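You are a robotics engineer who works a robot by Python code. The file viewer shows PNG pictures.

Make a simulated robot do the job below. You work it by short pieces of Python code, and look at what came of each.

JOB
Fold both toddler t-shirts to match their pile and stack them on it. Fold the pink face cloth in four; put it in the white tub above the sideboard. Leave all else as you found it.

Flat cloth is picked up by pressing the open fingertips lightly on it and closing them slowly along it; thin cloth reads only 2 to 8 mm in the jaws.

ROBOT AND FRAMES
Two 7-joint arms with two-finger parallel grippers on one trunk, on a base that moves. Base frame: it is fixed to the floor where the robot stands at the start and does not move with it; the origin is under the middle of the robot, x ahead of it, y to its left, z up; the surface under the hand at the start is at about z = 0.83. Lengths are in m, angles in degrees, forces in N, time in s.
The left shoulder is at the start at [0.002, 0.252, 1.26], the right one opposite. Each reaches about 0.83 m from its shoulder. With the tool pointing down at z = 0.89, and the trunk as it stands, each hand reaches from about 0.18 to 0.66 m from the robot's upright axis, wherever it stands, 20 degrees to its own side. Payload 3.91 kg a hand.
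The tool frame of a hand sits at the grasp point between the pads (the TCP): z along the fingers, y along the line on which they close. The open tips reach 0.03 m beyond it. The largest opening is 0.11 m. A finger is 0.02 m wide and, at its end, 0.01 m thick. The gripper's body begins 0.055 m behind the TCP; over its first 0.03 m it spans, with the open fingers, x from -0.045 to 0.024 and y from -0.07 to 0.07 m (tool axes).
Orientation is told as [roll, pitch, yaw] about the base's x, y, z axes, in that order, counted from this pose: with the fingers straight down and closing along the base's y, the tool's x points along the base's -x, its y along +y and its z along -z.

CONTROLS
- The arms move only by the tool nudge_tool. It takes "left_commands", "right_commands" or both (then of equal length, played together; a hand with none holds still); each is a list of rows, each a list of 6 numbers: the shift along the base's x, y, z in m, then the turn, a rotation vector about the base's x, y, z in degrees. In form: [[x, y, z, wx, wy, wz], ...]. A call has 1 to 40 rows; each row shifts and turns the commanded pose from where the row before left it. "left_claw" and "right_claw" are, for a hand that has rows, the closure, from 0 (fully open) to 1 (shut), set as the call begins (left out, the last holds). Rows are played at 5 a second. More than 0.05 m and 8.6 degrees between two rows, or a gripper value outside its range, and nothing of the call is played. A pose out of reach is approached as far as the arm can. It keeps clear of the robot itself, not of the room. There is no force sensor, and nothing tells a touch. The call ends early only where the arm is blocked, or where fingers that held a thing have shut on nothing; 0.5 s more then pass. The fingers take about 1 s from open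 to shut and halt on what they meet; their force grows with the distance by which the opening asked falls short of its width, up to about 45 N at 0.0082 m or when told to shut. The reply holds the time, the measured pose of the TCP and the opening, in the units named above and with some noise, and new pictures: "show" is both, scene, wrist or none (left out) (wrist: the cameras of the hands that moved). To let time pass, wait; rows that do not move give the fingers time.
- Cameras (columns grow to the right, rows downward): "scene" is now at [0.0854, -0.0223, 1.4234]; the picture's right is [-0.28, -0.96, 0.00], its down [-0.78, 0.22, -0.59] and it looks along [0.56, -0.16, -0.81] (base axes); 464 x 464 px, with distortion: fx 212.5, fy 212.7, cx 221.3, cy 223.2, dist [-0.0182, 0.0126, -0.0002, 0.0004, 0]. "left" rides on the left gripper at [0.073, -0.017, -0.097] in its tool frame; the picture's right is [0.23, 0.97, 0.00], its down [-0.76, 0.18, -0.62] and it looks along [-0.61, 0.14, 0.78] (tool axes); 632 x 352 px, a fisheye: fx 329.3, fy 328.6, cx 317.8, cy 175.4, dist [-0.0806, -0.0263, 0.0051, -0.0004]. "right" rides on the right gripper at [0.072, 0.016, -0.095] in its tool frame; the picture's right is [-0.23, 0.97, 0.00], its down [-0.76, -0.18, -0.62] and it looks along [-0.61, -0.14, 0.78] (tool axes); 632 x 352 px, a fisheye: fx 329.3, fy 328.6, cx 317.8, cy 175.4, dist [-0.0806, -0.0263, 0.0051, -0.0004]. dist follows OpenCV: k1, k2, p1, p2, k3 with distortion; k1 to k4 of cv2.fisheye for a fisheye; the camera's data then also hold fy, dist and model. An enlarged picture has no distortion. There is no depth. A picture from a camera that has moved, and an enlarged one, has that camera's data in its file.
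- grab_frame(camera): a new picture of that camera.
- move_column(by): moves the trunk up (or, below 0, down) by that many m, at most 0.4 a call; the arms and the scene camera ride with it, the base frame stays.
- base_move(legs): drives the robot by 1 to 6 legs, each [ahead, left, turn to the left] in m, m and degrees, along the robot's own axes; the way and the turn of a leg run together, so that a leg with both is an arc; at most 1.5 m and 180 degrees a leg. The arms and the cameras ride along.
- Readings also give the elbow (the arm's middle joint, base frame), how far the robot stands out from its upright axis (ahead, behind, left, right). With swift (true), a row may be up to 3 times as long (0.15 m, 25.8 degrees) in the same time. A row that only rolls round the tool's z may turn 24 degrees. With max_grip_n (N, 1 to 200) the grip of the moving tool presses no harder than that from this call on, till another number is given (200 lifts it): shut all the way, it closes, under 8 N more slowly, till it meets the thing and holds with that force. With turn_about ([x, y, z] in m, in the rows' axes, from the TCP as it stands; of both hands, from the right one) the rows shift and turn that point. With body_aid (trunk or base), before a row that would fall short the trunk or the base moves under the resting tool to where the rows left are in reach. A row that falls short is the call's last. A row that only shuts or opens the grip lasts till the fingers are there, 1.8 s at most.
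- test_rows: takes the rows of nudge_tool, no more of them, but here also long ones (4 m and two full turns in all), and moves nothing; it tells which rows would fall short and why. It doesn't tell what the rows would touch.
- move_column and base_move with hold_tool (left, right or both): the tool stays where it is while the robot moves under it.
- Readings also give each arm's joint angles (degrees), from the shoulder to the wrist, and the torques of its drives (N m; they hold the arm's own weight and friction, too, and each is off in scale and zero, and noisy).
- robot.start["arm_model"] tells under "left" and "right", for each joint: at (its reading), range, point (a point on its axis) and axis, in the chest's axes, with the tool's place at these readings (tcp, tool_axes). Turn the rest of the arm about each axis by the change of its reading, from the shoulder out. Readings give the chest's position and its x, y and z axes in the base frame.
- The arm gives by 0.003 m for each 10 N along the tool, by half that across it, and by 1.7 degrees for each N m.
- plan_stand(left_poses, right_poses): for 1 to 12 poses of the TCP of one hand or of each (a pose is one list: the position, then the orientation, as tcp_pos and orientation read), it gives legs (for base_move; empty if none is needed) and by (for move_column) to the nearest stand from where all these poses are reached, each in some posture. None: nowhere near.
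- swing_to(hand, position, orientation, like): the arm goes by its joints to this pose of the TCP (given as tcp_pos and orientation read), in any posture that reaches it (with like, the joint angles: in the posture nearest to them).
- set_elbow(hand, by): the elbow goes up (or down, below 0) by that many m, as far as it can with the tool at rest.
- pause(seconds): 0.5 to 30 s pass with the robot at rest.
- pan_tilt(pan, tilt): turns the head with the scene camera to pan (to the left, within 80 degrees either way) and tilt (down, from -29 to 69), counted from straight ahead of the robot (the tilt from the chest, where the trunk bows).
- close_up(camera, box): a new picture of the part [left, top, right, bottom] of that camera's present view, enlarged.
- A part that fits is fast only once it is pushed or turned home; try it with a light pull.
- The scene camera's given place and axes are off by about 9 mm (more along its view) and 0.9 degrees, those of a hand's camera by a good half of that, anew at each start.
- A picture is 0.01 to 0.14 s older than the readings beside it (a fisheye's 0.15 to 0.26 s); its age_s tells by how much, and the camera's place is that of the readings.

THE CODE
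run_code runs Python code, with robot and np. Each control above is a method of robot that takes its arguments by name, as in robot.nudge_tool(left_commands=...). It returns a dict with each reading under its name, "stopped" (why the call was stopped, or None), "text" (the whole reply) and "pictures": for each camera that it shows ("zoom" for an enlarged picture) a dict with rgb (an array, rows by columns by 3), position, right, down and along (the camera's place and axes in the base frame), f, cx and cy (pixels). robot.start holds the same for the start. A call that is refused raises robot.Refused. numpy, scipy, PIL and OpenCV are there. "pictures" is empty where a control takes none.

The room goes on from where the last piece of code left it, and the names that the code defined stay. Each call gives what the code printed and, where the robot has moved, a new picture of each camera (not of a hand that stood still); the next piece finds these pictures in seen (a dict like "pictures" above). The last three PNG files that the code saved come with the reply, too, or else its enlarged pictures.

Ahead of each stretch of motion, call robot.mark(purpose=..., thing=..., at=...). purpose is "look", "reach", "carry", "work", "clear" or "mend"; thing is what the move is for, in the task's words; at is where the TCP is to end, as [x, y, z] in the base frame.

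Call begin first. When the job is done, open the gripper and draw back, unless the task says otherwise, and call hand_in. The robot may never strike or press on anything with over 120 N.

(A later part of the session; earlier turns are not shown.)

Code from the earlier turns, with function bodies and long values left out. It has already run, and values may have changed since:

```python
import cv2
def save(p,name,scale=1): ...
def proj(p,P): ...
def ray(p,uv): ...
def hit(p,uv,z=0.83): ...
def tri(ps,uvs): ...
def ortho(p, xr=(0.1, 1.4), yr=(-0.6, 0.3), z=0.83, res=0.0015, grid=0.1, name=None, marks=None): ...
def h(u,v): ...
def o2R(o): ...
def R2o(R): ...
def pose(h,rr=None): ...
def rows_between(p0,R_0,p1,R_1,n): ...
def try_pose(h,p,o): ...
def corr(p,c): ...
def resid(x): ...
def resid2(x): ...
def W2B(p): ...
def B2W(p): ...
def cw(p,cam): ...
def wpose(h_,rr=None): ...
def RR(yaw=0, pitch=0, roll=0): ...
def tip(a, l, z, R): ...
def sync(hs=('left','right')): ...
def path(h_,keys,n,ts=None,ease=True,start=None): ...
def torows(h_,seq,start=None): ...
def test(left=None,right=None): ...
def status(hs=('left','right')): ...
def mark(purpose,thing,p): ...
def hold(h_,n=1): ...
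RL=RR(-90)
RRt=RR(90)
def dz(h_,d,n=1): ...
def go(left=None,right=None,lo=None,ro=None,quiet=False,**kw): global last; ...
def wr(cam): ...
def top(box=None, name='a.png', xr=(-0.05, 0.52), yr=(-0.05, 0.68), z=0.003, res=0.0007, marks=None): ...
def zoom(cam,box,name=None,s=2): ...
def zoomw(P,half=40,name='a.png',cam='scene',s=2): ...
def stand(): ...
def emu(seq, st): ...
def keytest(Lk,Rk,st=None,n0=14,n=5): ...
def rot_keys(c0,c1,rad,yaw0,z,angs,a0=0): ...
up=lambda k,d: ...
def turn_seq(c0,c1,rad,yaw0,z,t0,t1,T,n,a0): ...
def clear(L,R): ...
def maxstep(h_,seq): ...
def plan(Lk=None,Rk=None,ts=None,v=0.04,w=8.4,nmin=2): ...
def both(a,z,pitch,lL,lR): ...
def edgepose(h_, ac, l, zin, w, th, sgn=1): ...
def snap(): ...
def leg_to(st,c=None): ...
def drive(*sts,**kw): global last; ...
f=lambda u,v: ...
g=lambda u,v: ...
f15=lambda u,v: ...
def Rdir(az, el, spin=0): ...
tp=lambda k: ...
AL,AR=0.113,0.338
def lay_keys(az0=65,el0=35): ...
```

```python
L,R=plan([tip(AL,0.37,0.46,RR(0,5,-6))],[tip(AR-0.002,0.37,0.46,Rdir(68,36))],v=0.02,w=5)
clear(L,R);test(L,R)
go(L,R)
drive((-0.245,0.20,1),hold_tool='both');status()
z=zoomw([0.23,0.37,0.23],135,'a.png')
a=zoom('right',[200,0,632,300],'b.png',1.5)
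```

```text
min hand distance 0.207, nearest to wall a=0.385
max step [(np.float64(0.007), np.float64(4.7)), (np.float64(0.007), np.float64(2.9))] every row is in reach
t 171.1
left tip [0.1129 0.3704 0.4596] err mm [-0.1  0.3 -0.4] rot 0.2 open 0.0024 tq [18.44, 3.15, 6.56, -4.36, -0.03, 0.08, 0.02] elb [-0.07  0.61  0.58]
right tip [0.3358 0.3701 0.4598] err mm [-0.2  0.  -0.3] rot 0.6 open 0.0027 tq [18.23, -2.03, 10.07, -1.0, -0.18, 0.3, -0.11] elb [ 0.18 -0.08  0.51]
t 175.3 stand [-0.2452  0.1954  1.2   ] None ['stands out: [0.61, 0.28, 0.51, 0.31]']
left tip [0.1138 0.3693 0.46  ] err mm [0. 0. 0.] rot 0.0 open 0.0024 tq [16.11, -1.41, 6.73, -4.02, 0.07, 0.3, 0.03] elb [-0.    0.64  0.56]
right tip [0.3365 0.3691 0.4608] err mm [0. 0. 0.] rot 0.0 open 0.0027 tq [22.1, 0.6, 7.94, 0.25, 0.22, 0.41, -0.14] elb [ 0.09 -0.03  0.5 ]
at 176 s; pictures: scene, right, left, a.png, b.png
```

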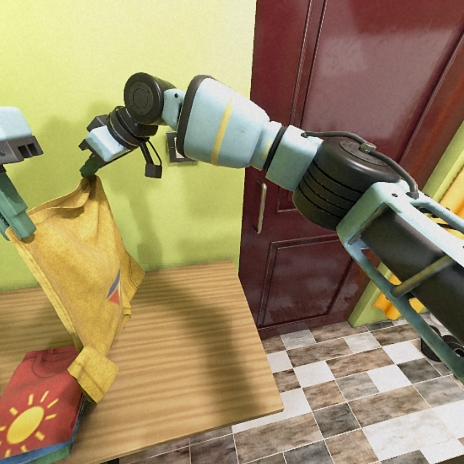

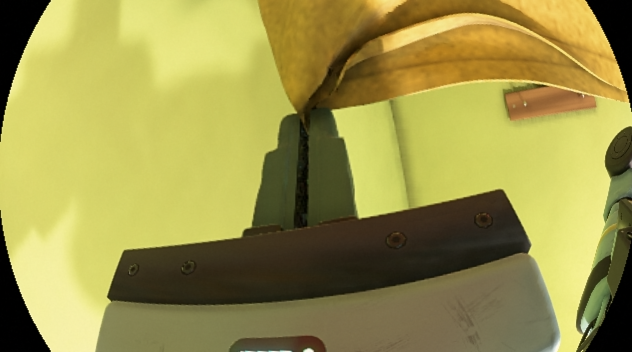

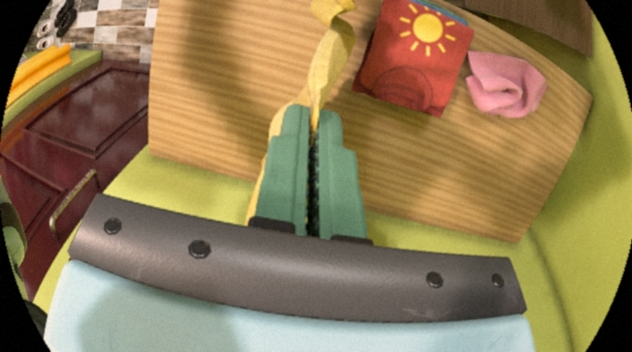

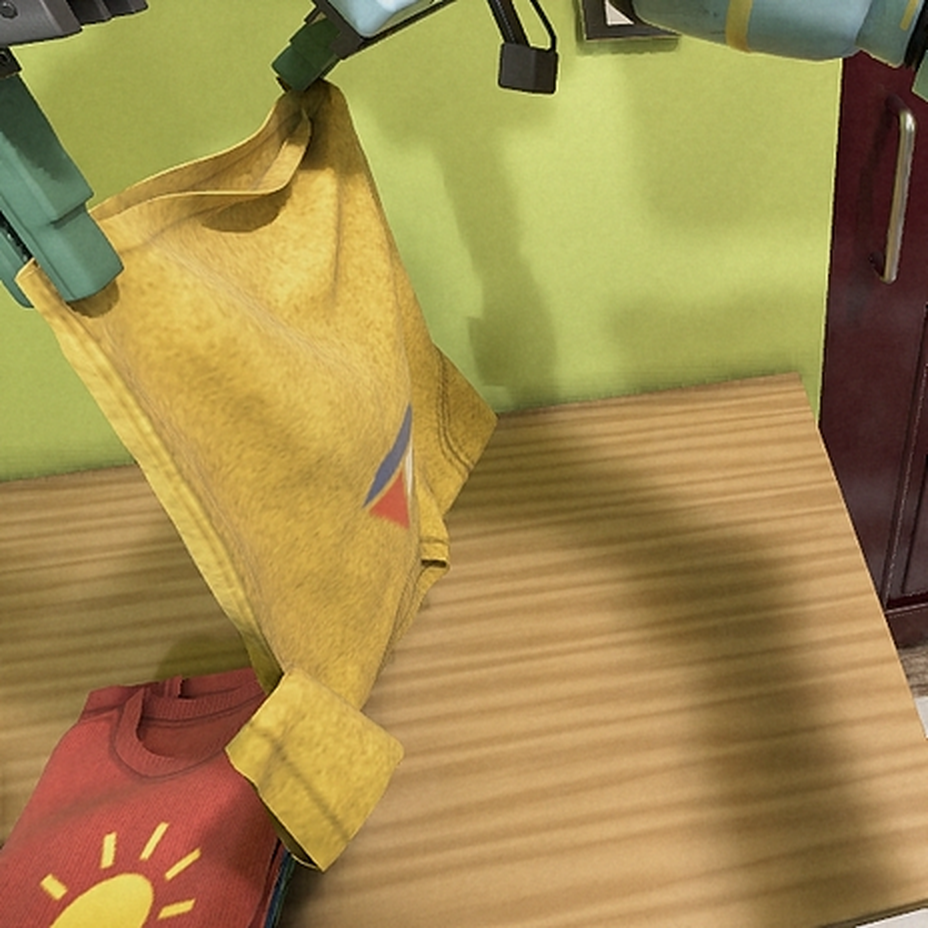

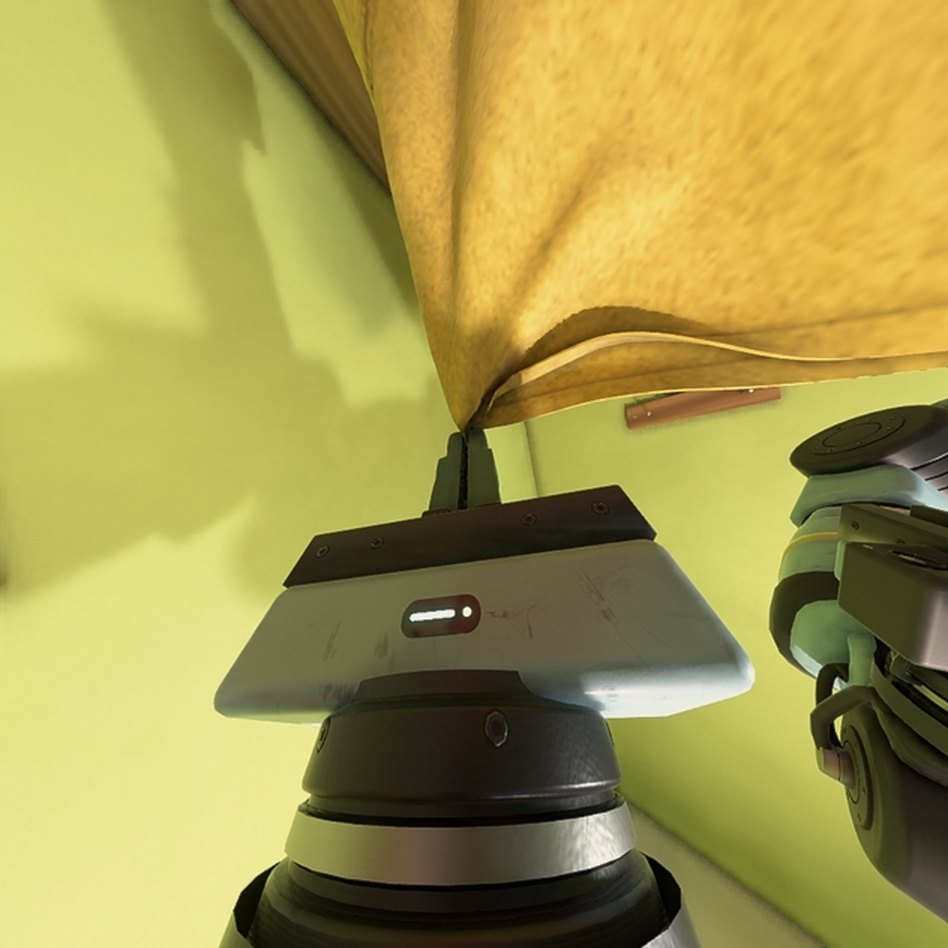

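```python
AL,AR=0.110,0.340
def lk(l,z,rl,az,el): return tip(AL,l,z,RR(0,3,rl)),tip(AR,l,z,Rdir(az,el))
ks=[lk(0.415,0.425,-6,66,33),lk(0.405,0.385,-5,68,34),lk(0.345,0.33,-3,74,38),lk(0.27,0.265,0,80,42),lk(0.19,0.195,0,85,45)]
L,R=plan([k[0] for k in ks],[k[1] for k in ks],v=0.02)
clear(L,R);test(L,R)
```

```text
min hand distance 0.209, nearest to wall a=0.407
max step [(np.float64(0.02), np.float64(0.5)), (np.float64(0.018), np.float64(1.6))] every row is in reach
at 176 s; pictures: scene
```

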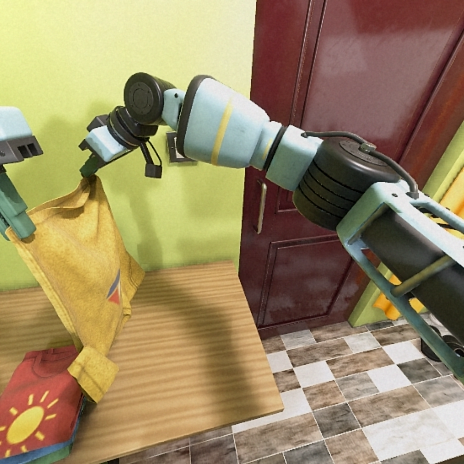

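```python
ks=[lk(0.403,0.425,-6,66,33),lk(0.397,0.385,-5,68,34),lk(0.343,0.33,-3,74,38),lk(0.27,0.265,0,80,42),lk(0.19,0.195,0,85,45)]
L,R=plan([k[0] for k in ks],[k[1] for k in ks],v=0.02)
go(L,R)
last=robot.pan_tilt(pan=0,tilt=33)
zz=top(yr=(-0.05,0.65));save(zz,'b.png',2)
a=zoom('left',[200,0,632,300],'c.png',1.5)
```

```text
t 182.1
left tip [0.1105 0.19   0.1943] err mm [ 0.5  0.1 -0.7] rot 0.3 open 0.0024 tq [17.83, 0.76, 7.56, -1.73, -0.02, 0.27, 0.1] elb [0.08 0.49 0.46]
right tip [0.3408 0.1899 0.1951] err mm [ 0.6 -0.   0.2] rot 0.4 open 0.0027 tq [21.67, -1.33, 8.37, 2.63, 0.39, -0.03, -0.17] elb [ 0.08 -0.14  0.36]
at 183 s; pictures: scene, right, left, a.png, b.png, c.png
```

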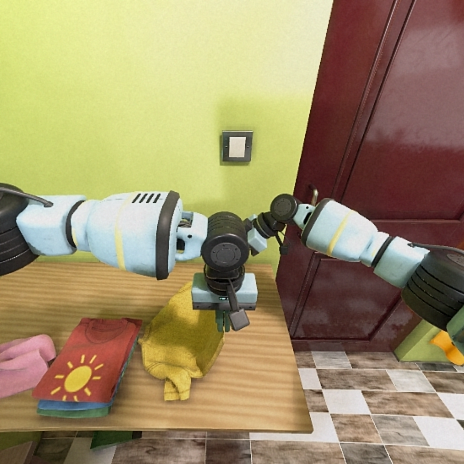

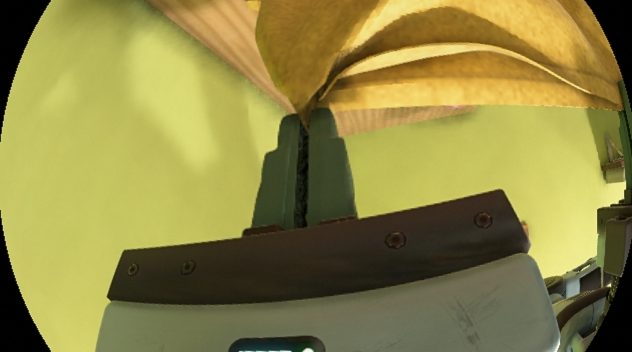

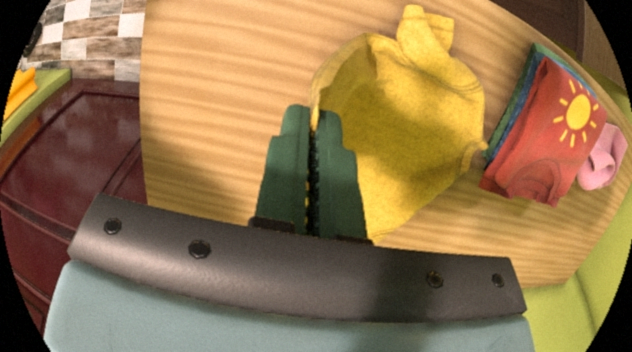

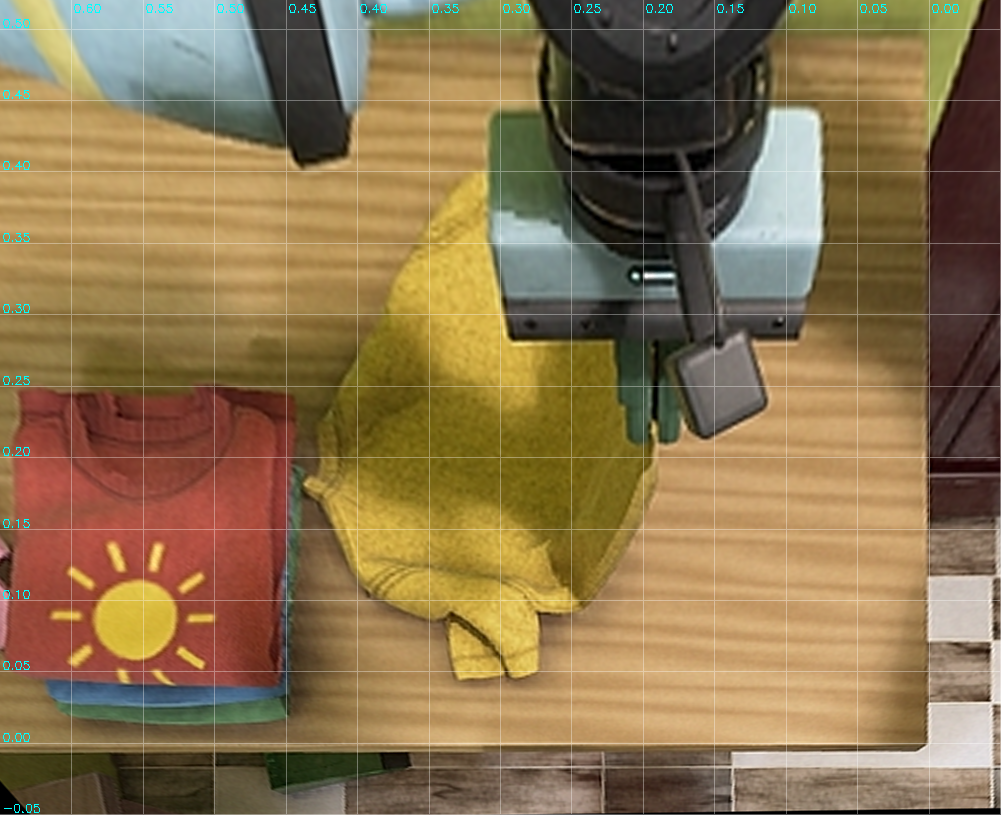

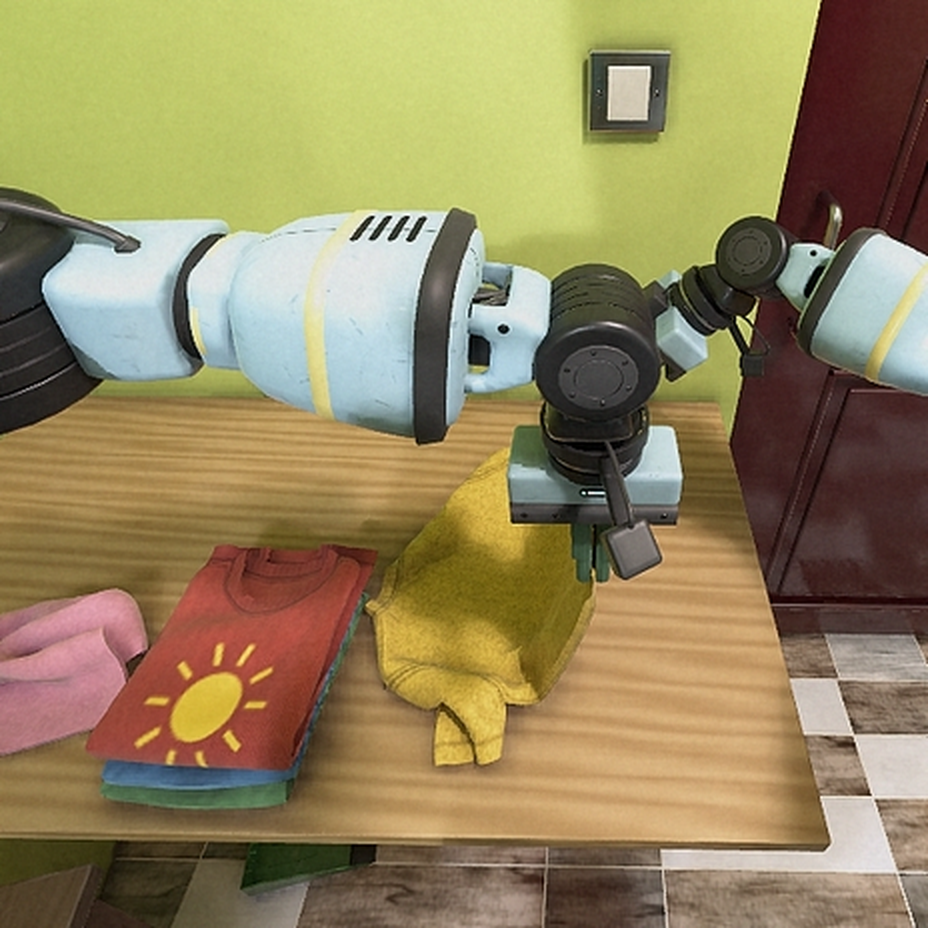

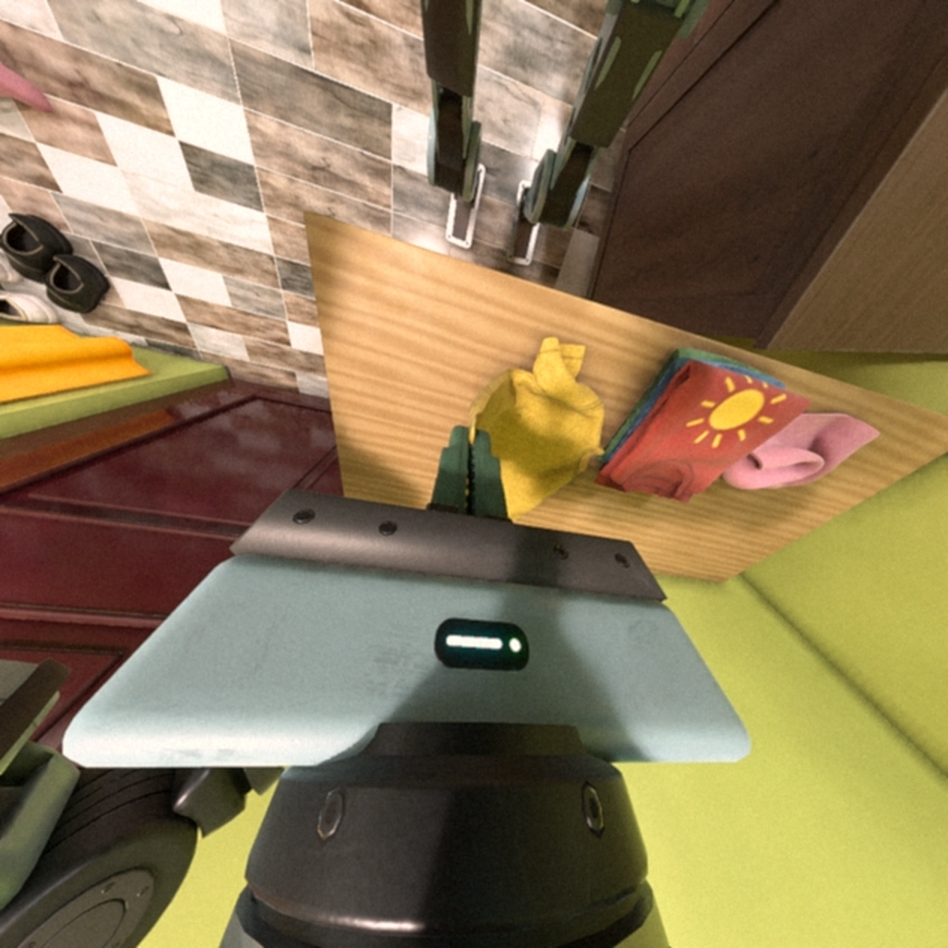

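```python
z=zoomw([0.28,0.36,0.0],45,'a.png')
a=zoom('left',[350,80,530,260],'b.png',1.5)
b=zoom('right',[130,0,470,260],'c.png',1.5)
```

```text
at 183 s; pictures: a.png, b.png, c.png
```

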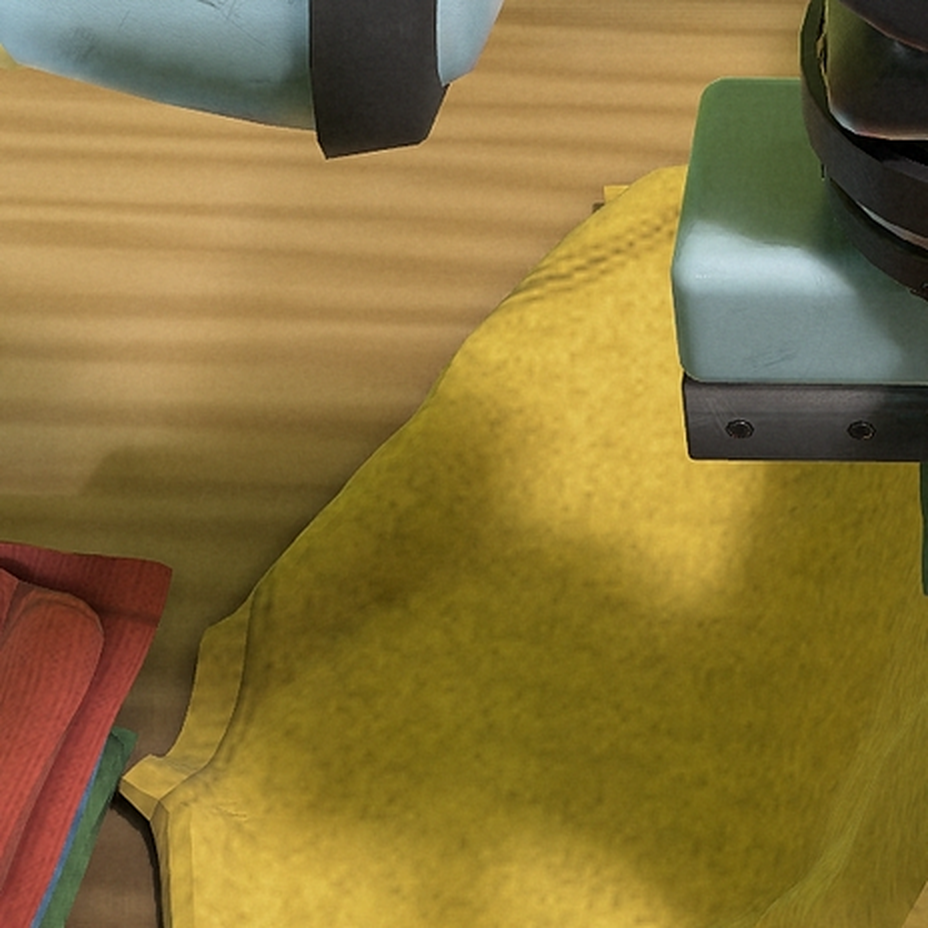

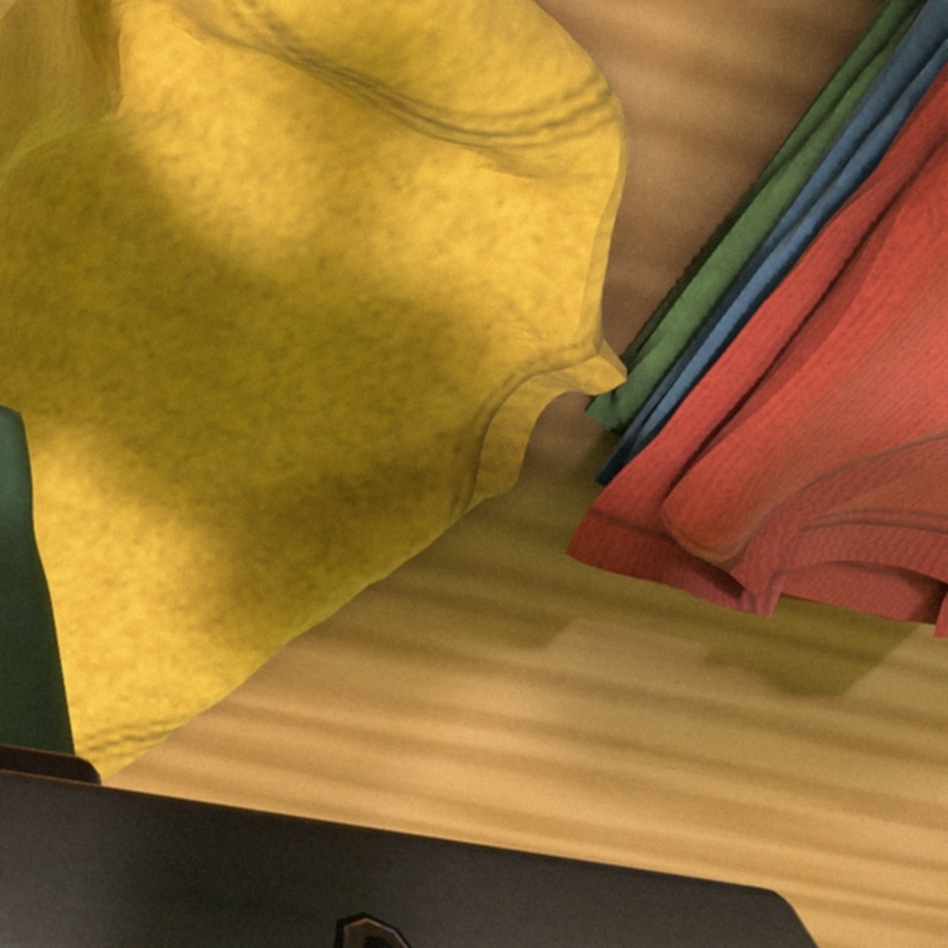

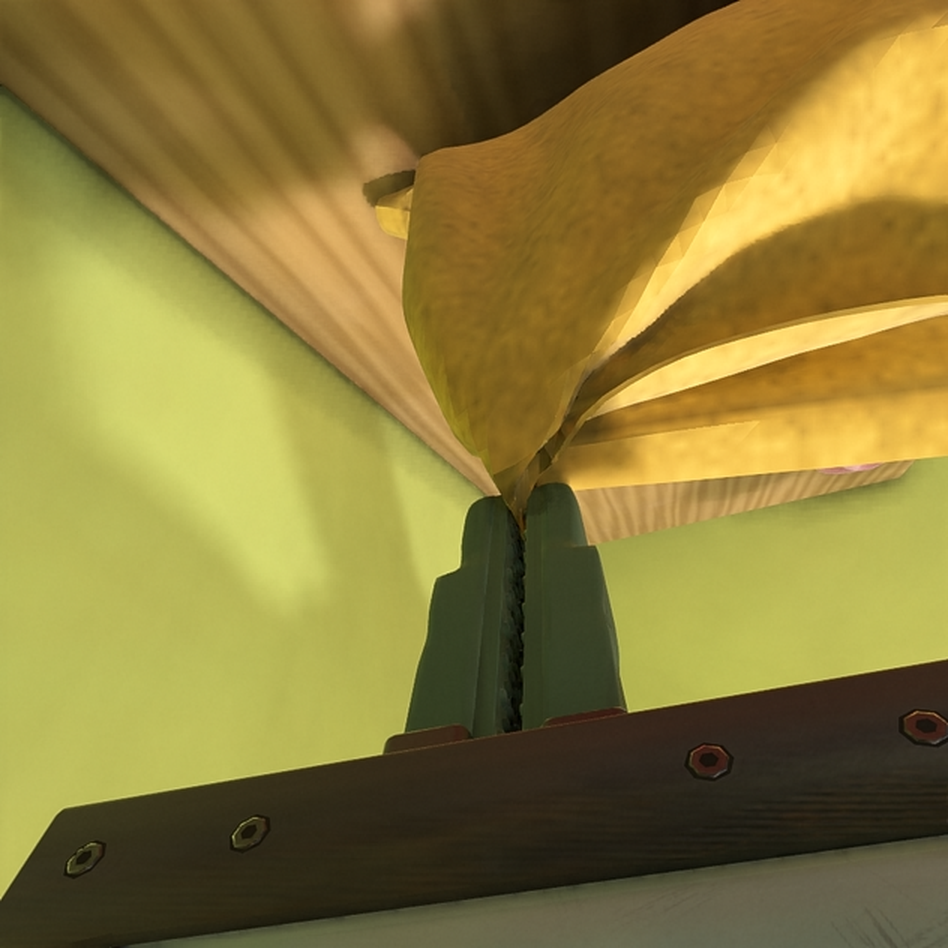

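```python
ks=[lk(0.115,0.125,-2,88,48),lk(0.058,0.06,-6,88,50),lk(0.033,0.016,-8,88,52)]
L,R=plan([k[0] for k in ks],[k[1] for k in ks],v=0.022)
clear(L,R);test(L,R)
go(L,R)
zz=top(yr=(-0.05,0.65));save(zz,'b.png',2)
```

```text
min hand distance 0.231, nearest to wall a=0.409
max step [(np.float64(0.019), np.float64(0.9)), (np.float64(0.021), np.float64(0.8))] every row is in reach
t 187.0
left tip [0.1106 0.0328 0.0153] err mm [ 0.6 -0.1 -0.7] rot 0.2 open 0.0024 tq [17.32, -2.48, 6.9, -0.61, 0.07, 0.4, -0.02] elb [0.06 0.35 0.33]
right tip [0.3401 0.033  0.0163] err mm [0.  0.1 0.4] rot 0.3 open 0.0027 tq [20.71, 0.76, 5.22, 1.94, 0.32, -0.48, -0.13] elb [ 0.05 -0.16  0.29]
at 187 s; pictures: scene, right, left, a.png, b.png
```

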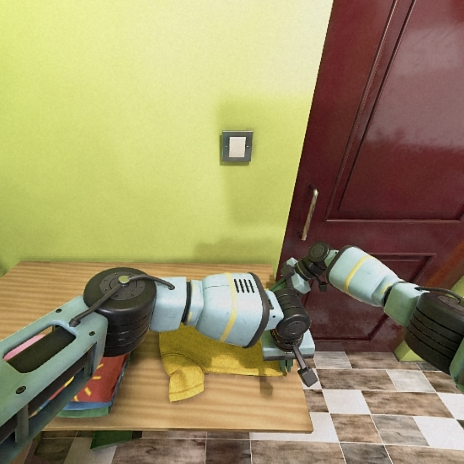

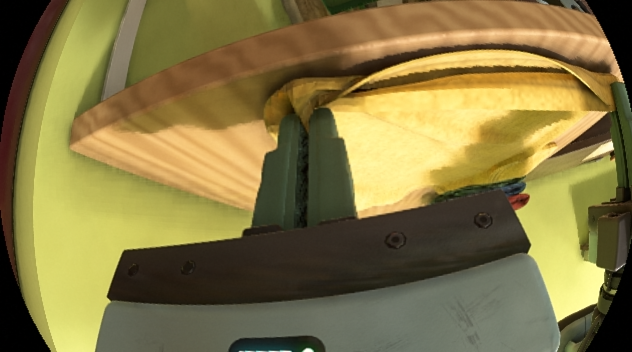

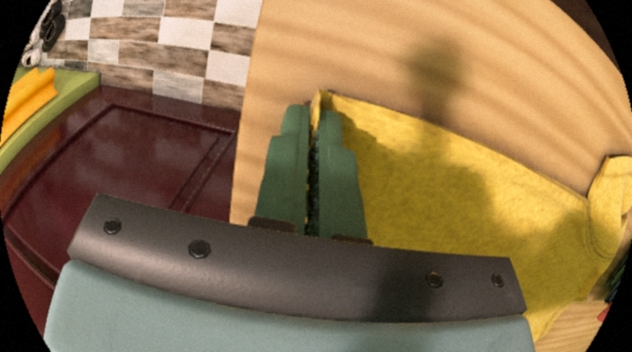

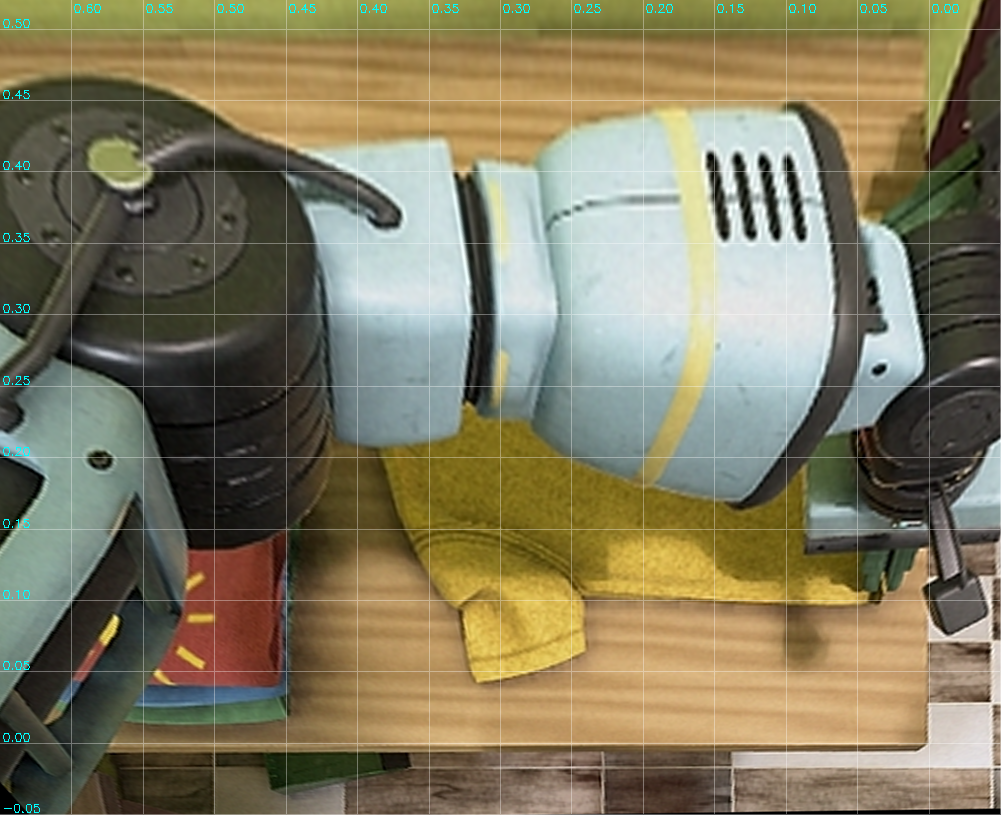

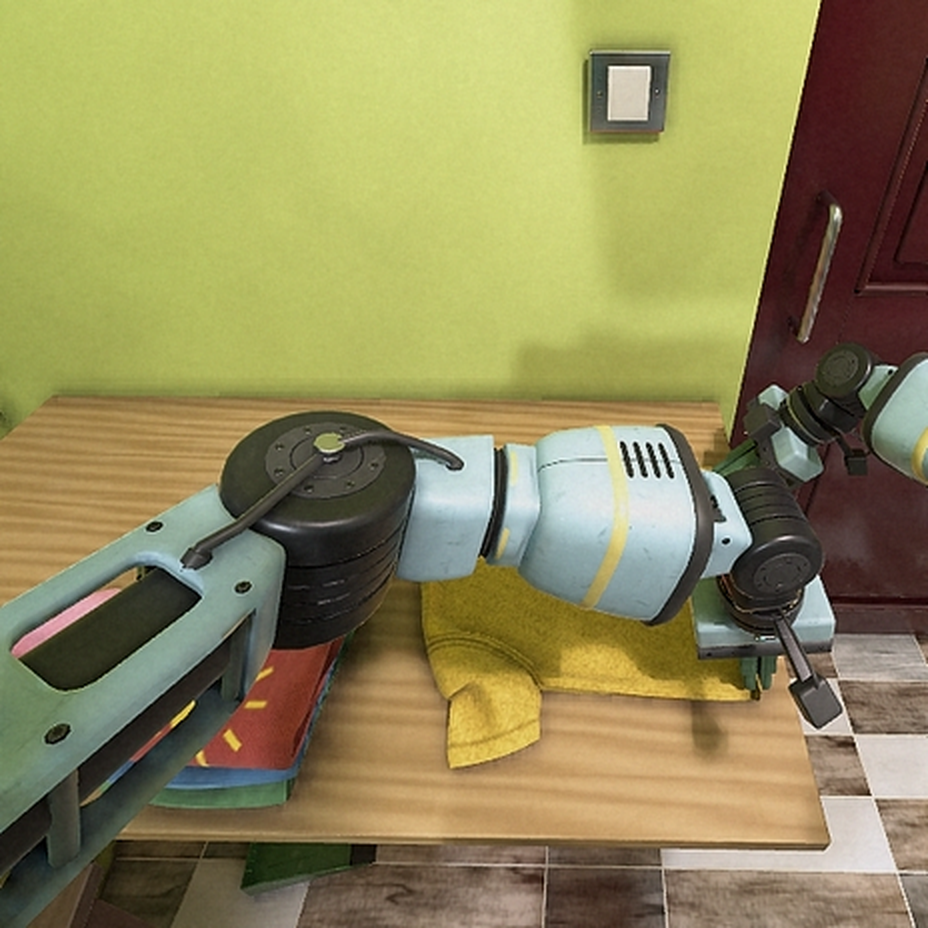

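```python
b=zoom('right',[230,10,480,200],'a.png',1.5)
c=zoom('right',[380,10,632,240],'b.png',1.5)
```

```text
at 187 s; pictures: a.png, b.png
```

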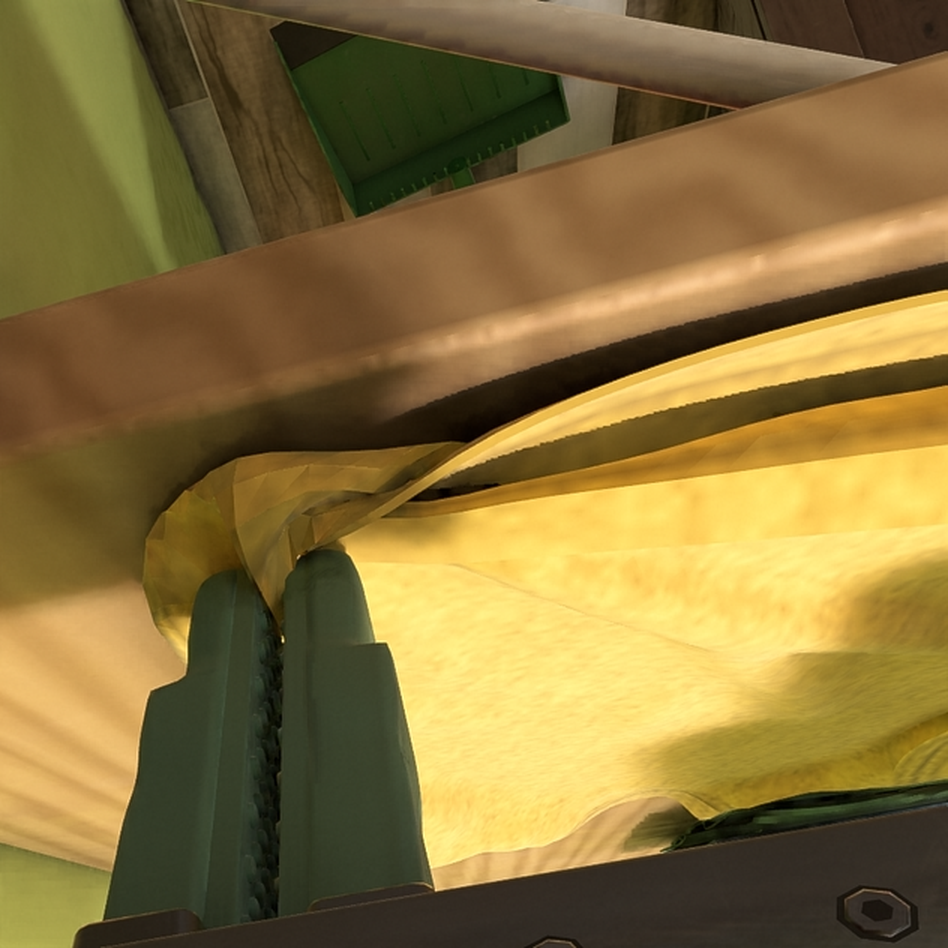

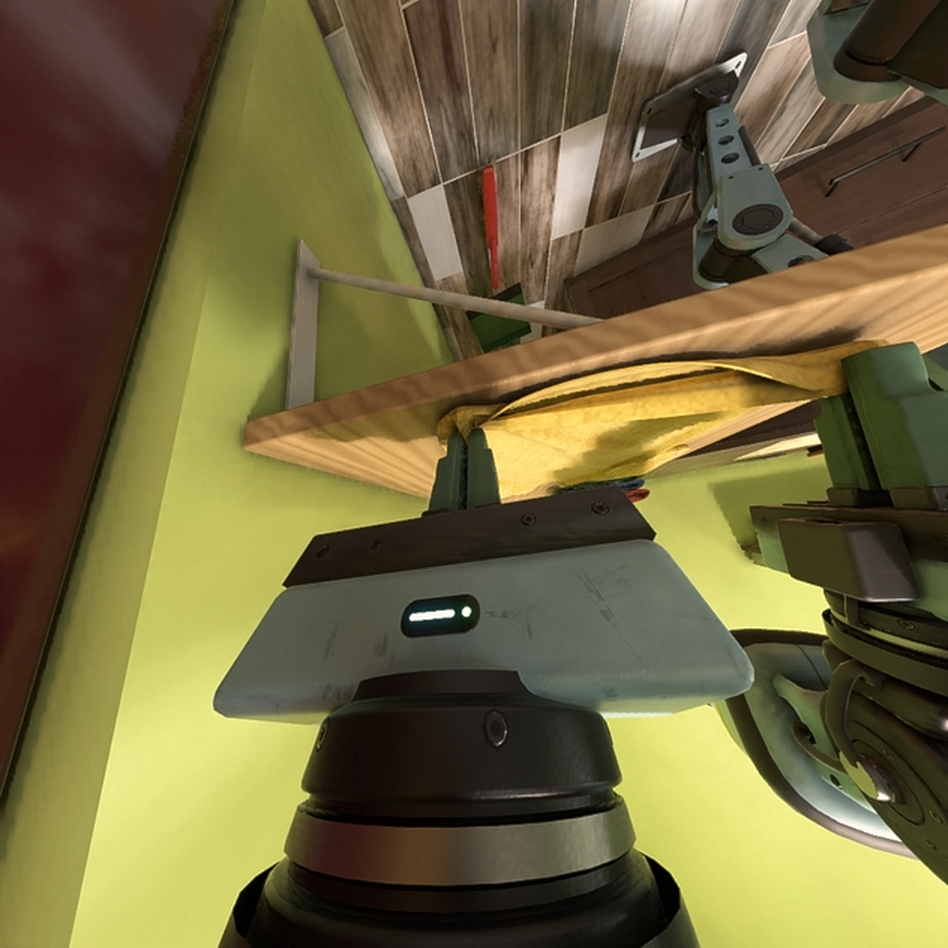

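```python
mark('clear','yellow toddler t-shirt',tip(0.08,0.30,0.09,RL))
L,R=plan([tip(AL,0.015,0.011,RR(0,3,-10)),tip(AL,0.0,0.013,RR(0,3,-14)),tip(AL,0.01,0.06,RR(-5,3,-14))],[tip(AR+0.003,0.018,0.016,Rdir(88,52)),tip(AR+0.006,0.0,0.022,Rdir(88,54)),tip(AR,-0.015,0.06,Rdir(88,60))],v=0.018)
test(L,R)
go(hold('left')+L,hold('right')+R,lo=0.02,ro=0.022,quiet=True)
L,R=plan([tip(0.09,0.15,0.09,RR(-45,0,-8)),tip(0.05,0.31,0.07,RR(-90,0,0))],[tip(0.23,-0.02,0.08,Rdir(90,78)),tip(0.11,0.0,0.07,RR(90))],v=0.035)
clear(L,R);test(L,R)
mark('reach','yellow toddler t-shirt, near sleeve and hem',tip(0.06,0.3,0.0,RL))
go(L,R,lo=0.04,ro=0.04)
zz=top(yr=(-0.05,0.5));save(zz,'b.png',2)
```

```text
max step [(np.float64(0.016), np.float64(2.9)), (np.float64(0.012), np.float64(1.8))] every row is in reach
min hand distance 0.241, nearest to wall a=0.400
max step [(np.float64(0.029), np.float64(8.3)), (np.float64(0.023), np.float64(3.4))] every row is in reach
t 197.6
left tip [0.0506 0.3102 0.0695] err mm [ 0.4  0.2 -0.5] rot 0.4 open 0.0405 tq [15.75, -0.17, 6.12, -0.74, -0.08, 0.17, -0.03] elb [0.06 0.58 0.43]
right tip [0.1107 0.0001 0.0695] err mm [ 0.6  0.1 -0.5] rot 0.1 open 0.0396 tq [15.07, -0.21, 8.39, 2.92, 0.03, -0.48, -0.17] elb [ 0.   -0.28  0.37]
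at 198 s; pictures: scene, right, left, a.png, b.png
```

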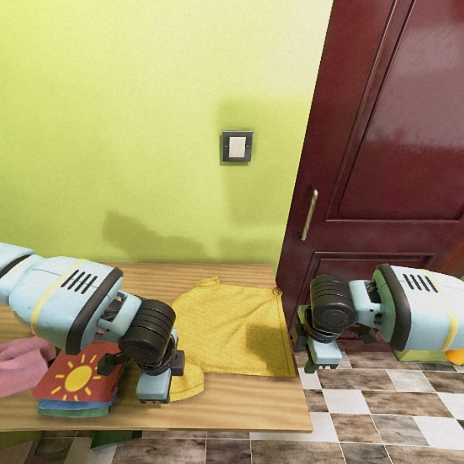

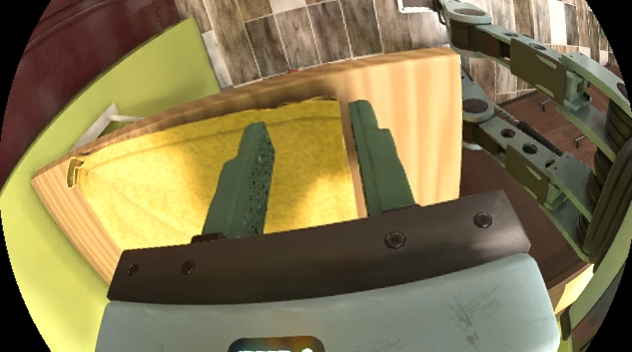

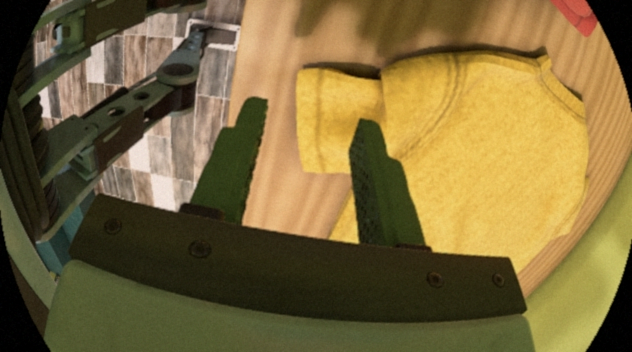

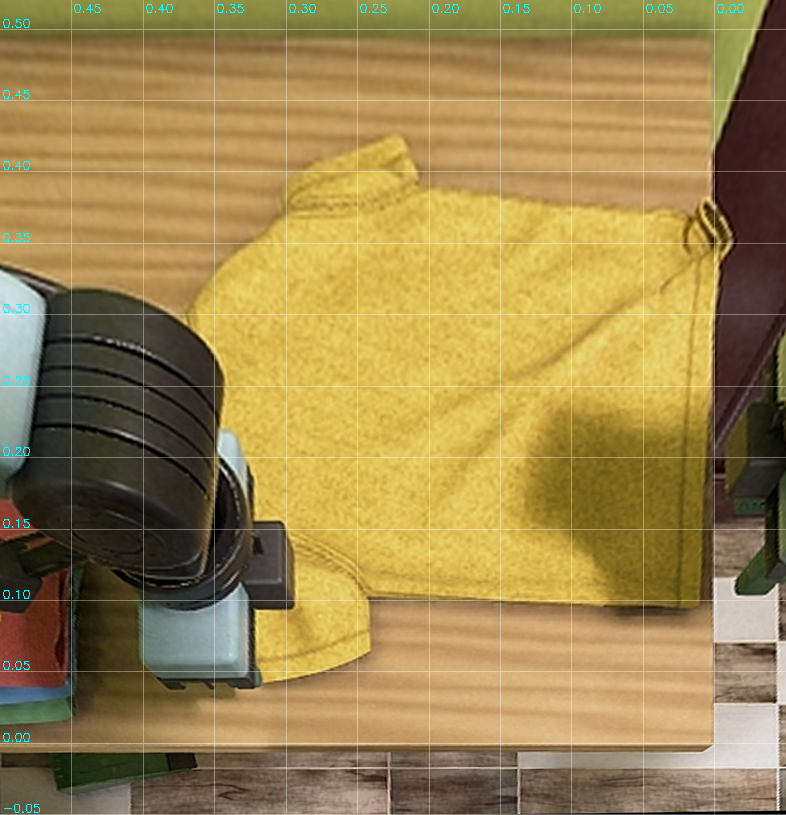

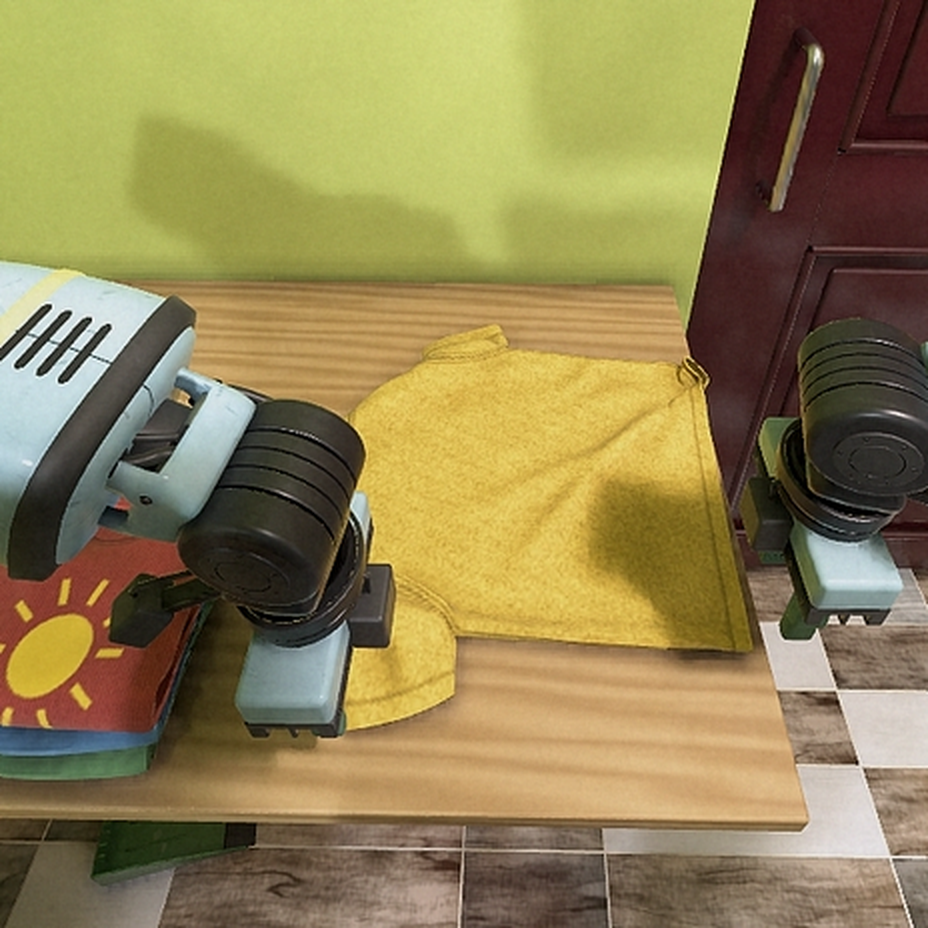

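```python
a=zoom('left',[270,20,632,300]);print(a['position'])
l5=cw(wr('left'),'left')
ortho(l5,xr=(0.0,0.45),yr=(0.18,0.5),z=0.002,res=0.0005,grid=0.05,name='a.png')
z=zoomw([0.38,0.27,0],30,'b.png')
b=zoom('right',[50,135,130,215]);c=zoomw([0.36,0.01,0],20,None)
save(np.hstack([b['rgb'],cv2.resize(c['rgb'],(632,632))]),'c.png')
```

```text
[0.0355 0.3836 0.199 ]
at 198 s; pictures: a.png, b.png, c.png
```

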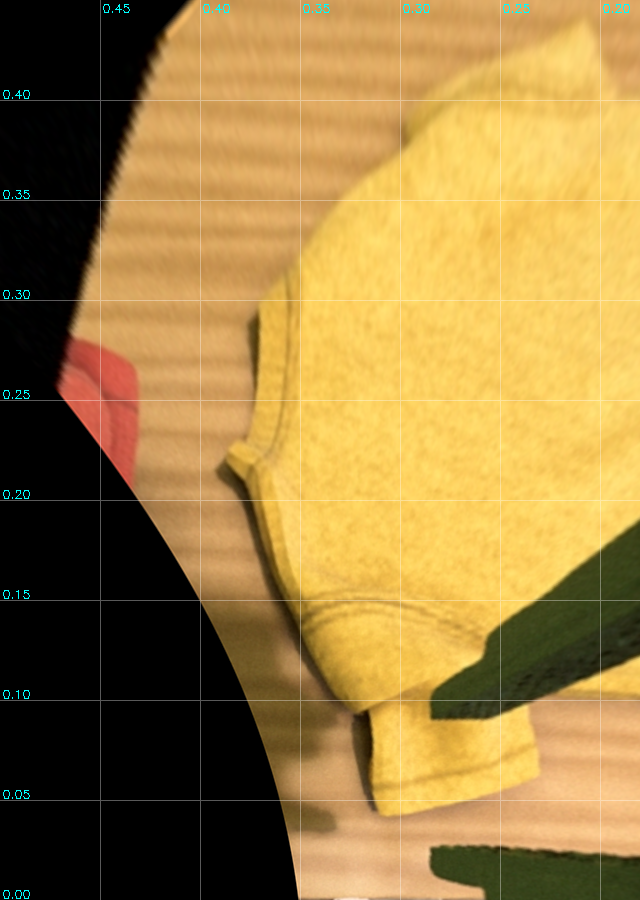

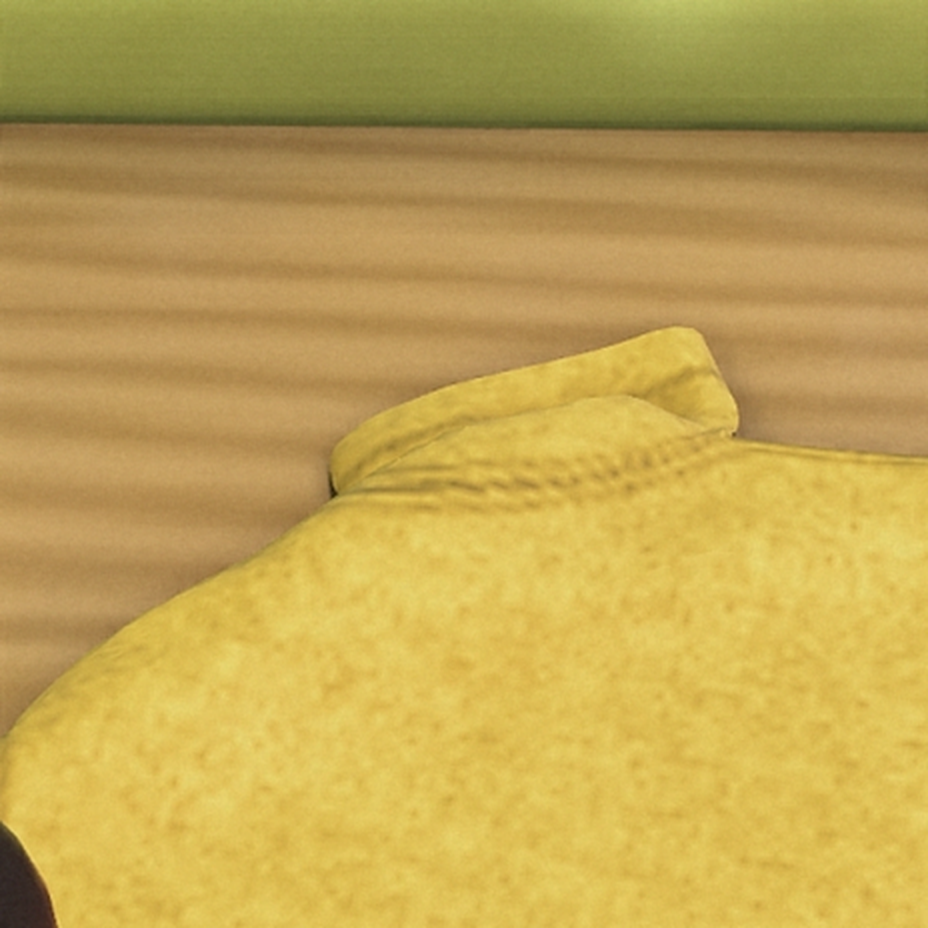

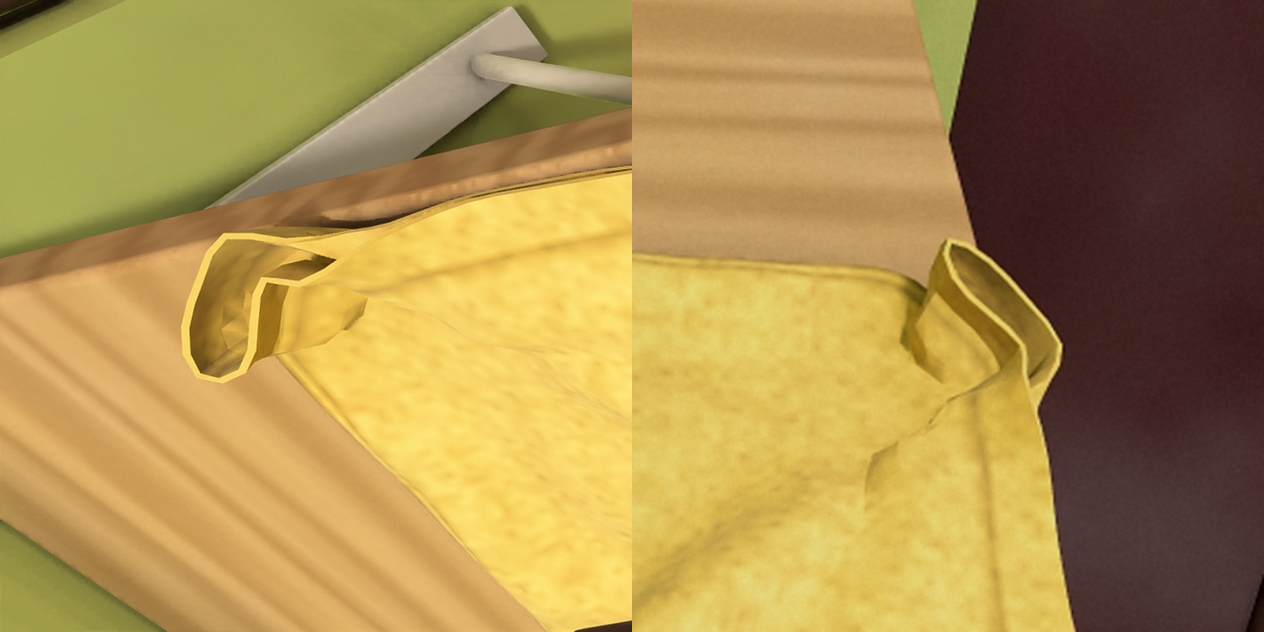

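```python
last=robot.move_column(by=-0.1,hold_tool='both')
last=robot.pan_tilt(pan=0,tilt=56);sync()
L,R=plan([tip(0.060,0.292,0.035,RL),tip(0.061,0.291,0.005,RL)],[tip(0.105,0.03,0.035,RRt),tip(0.104,0.034,0.005,RRt)],v=0.02)
test(L,R);go(L,R)
go(dz('left',-0.0045,2),dz('right',-0.0045,2))
save(snap(),'a.png',1.6)
```

```text
max step [(np.float64(0.016), np.float64(0.1)), (np.float64(0.018), np.float64(0.0))] every row is in reach
t 203.2
left tip [0.0606 0.2912 0.0064] err mm [-0.3  0.2  1.4] rot 0.4 open 0.0405 tq [15.19, 1.1, 6.54, -0.1, 0.01, 0.13, -0.08] elb [0.12 0.58 0.32]
right tip [0.1049 0.0337 0.006 ] err mm [ 0.8 -0.3  1. ] rot 0.1 open 0.0396 tq [13.77, -0.6, 7.61, 3.12, 0.07, -0.36, -0.25] elb [ 0.06 -0.27  0.25]
t 204.0
left tip [0.0611 0.2912 0.0025] err mm [0.1 0.2 2. ] rot 0.3 open 0.0405 tq [14.39, 0.34, 5.58, -0.12, -0.07, 0.2, 0.06] elb [0.12 0.58 0.31]
right tip [0.1048 0.0337 0.0024] err mm [ 0.7 -0.3  1.9] rot 0.1 open 0.0396 tq [12.71, 0.02, 6.45, 2.93, 0.0, -0.26, -0.16] elb [ 0.06 -0.27  0.25]
at 204 s; pictures: scene, right, left, a.png
```

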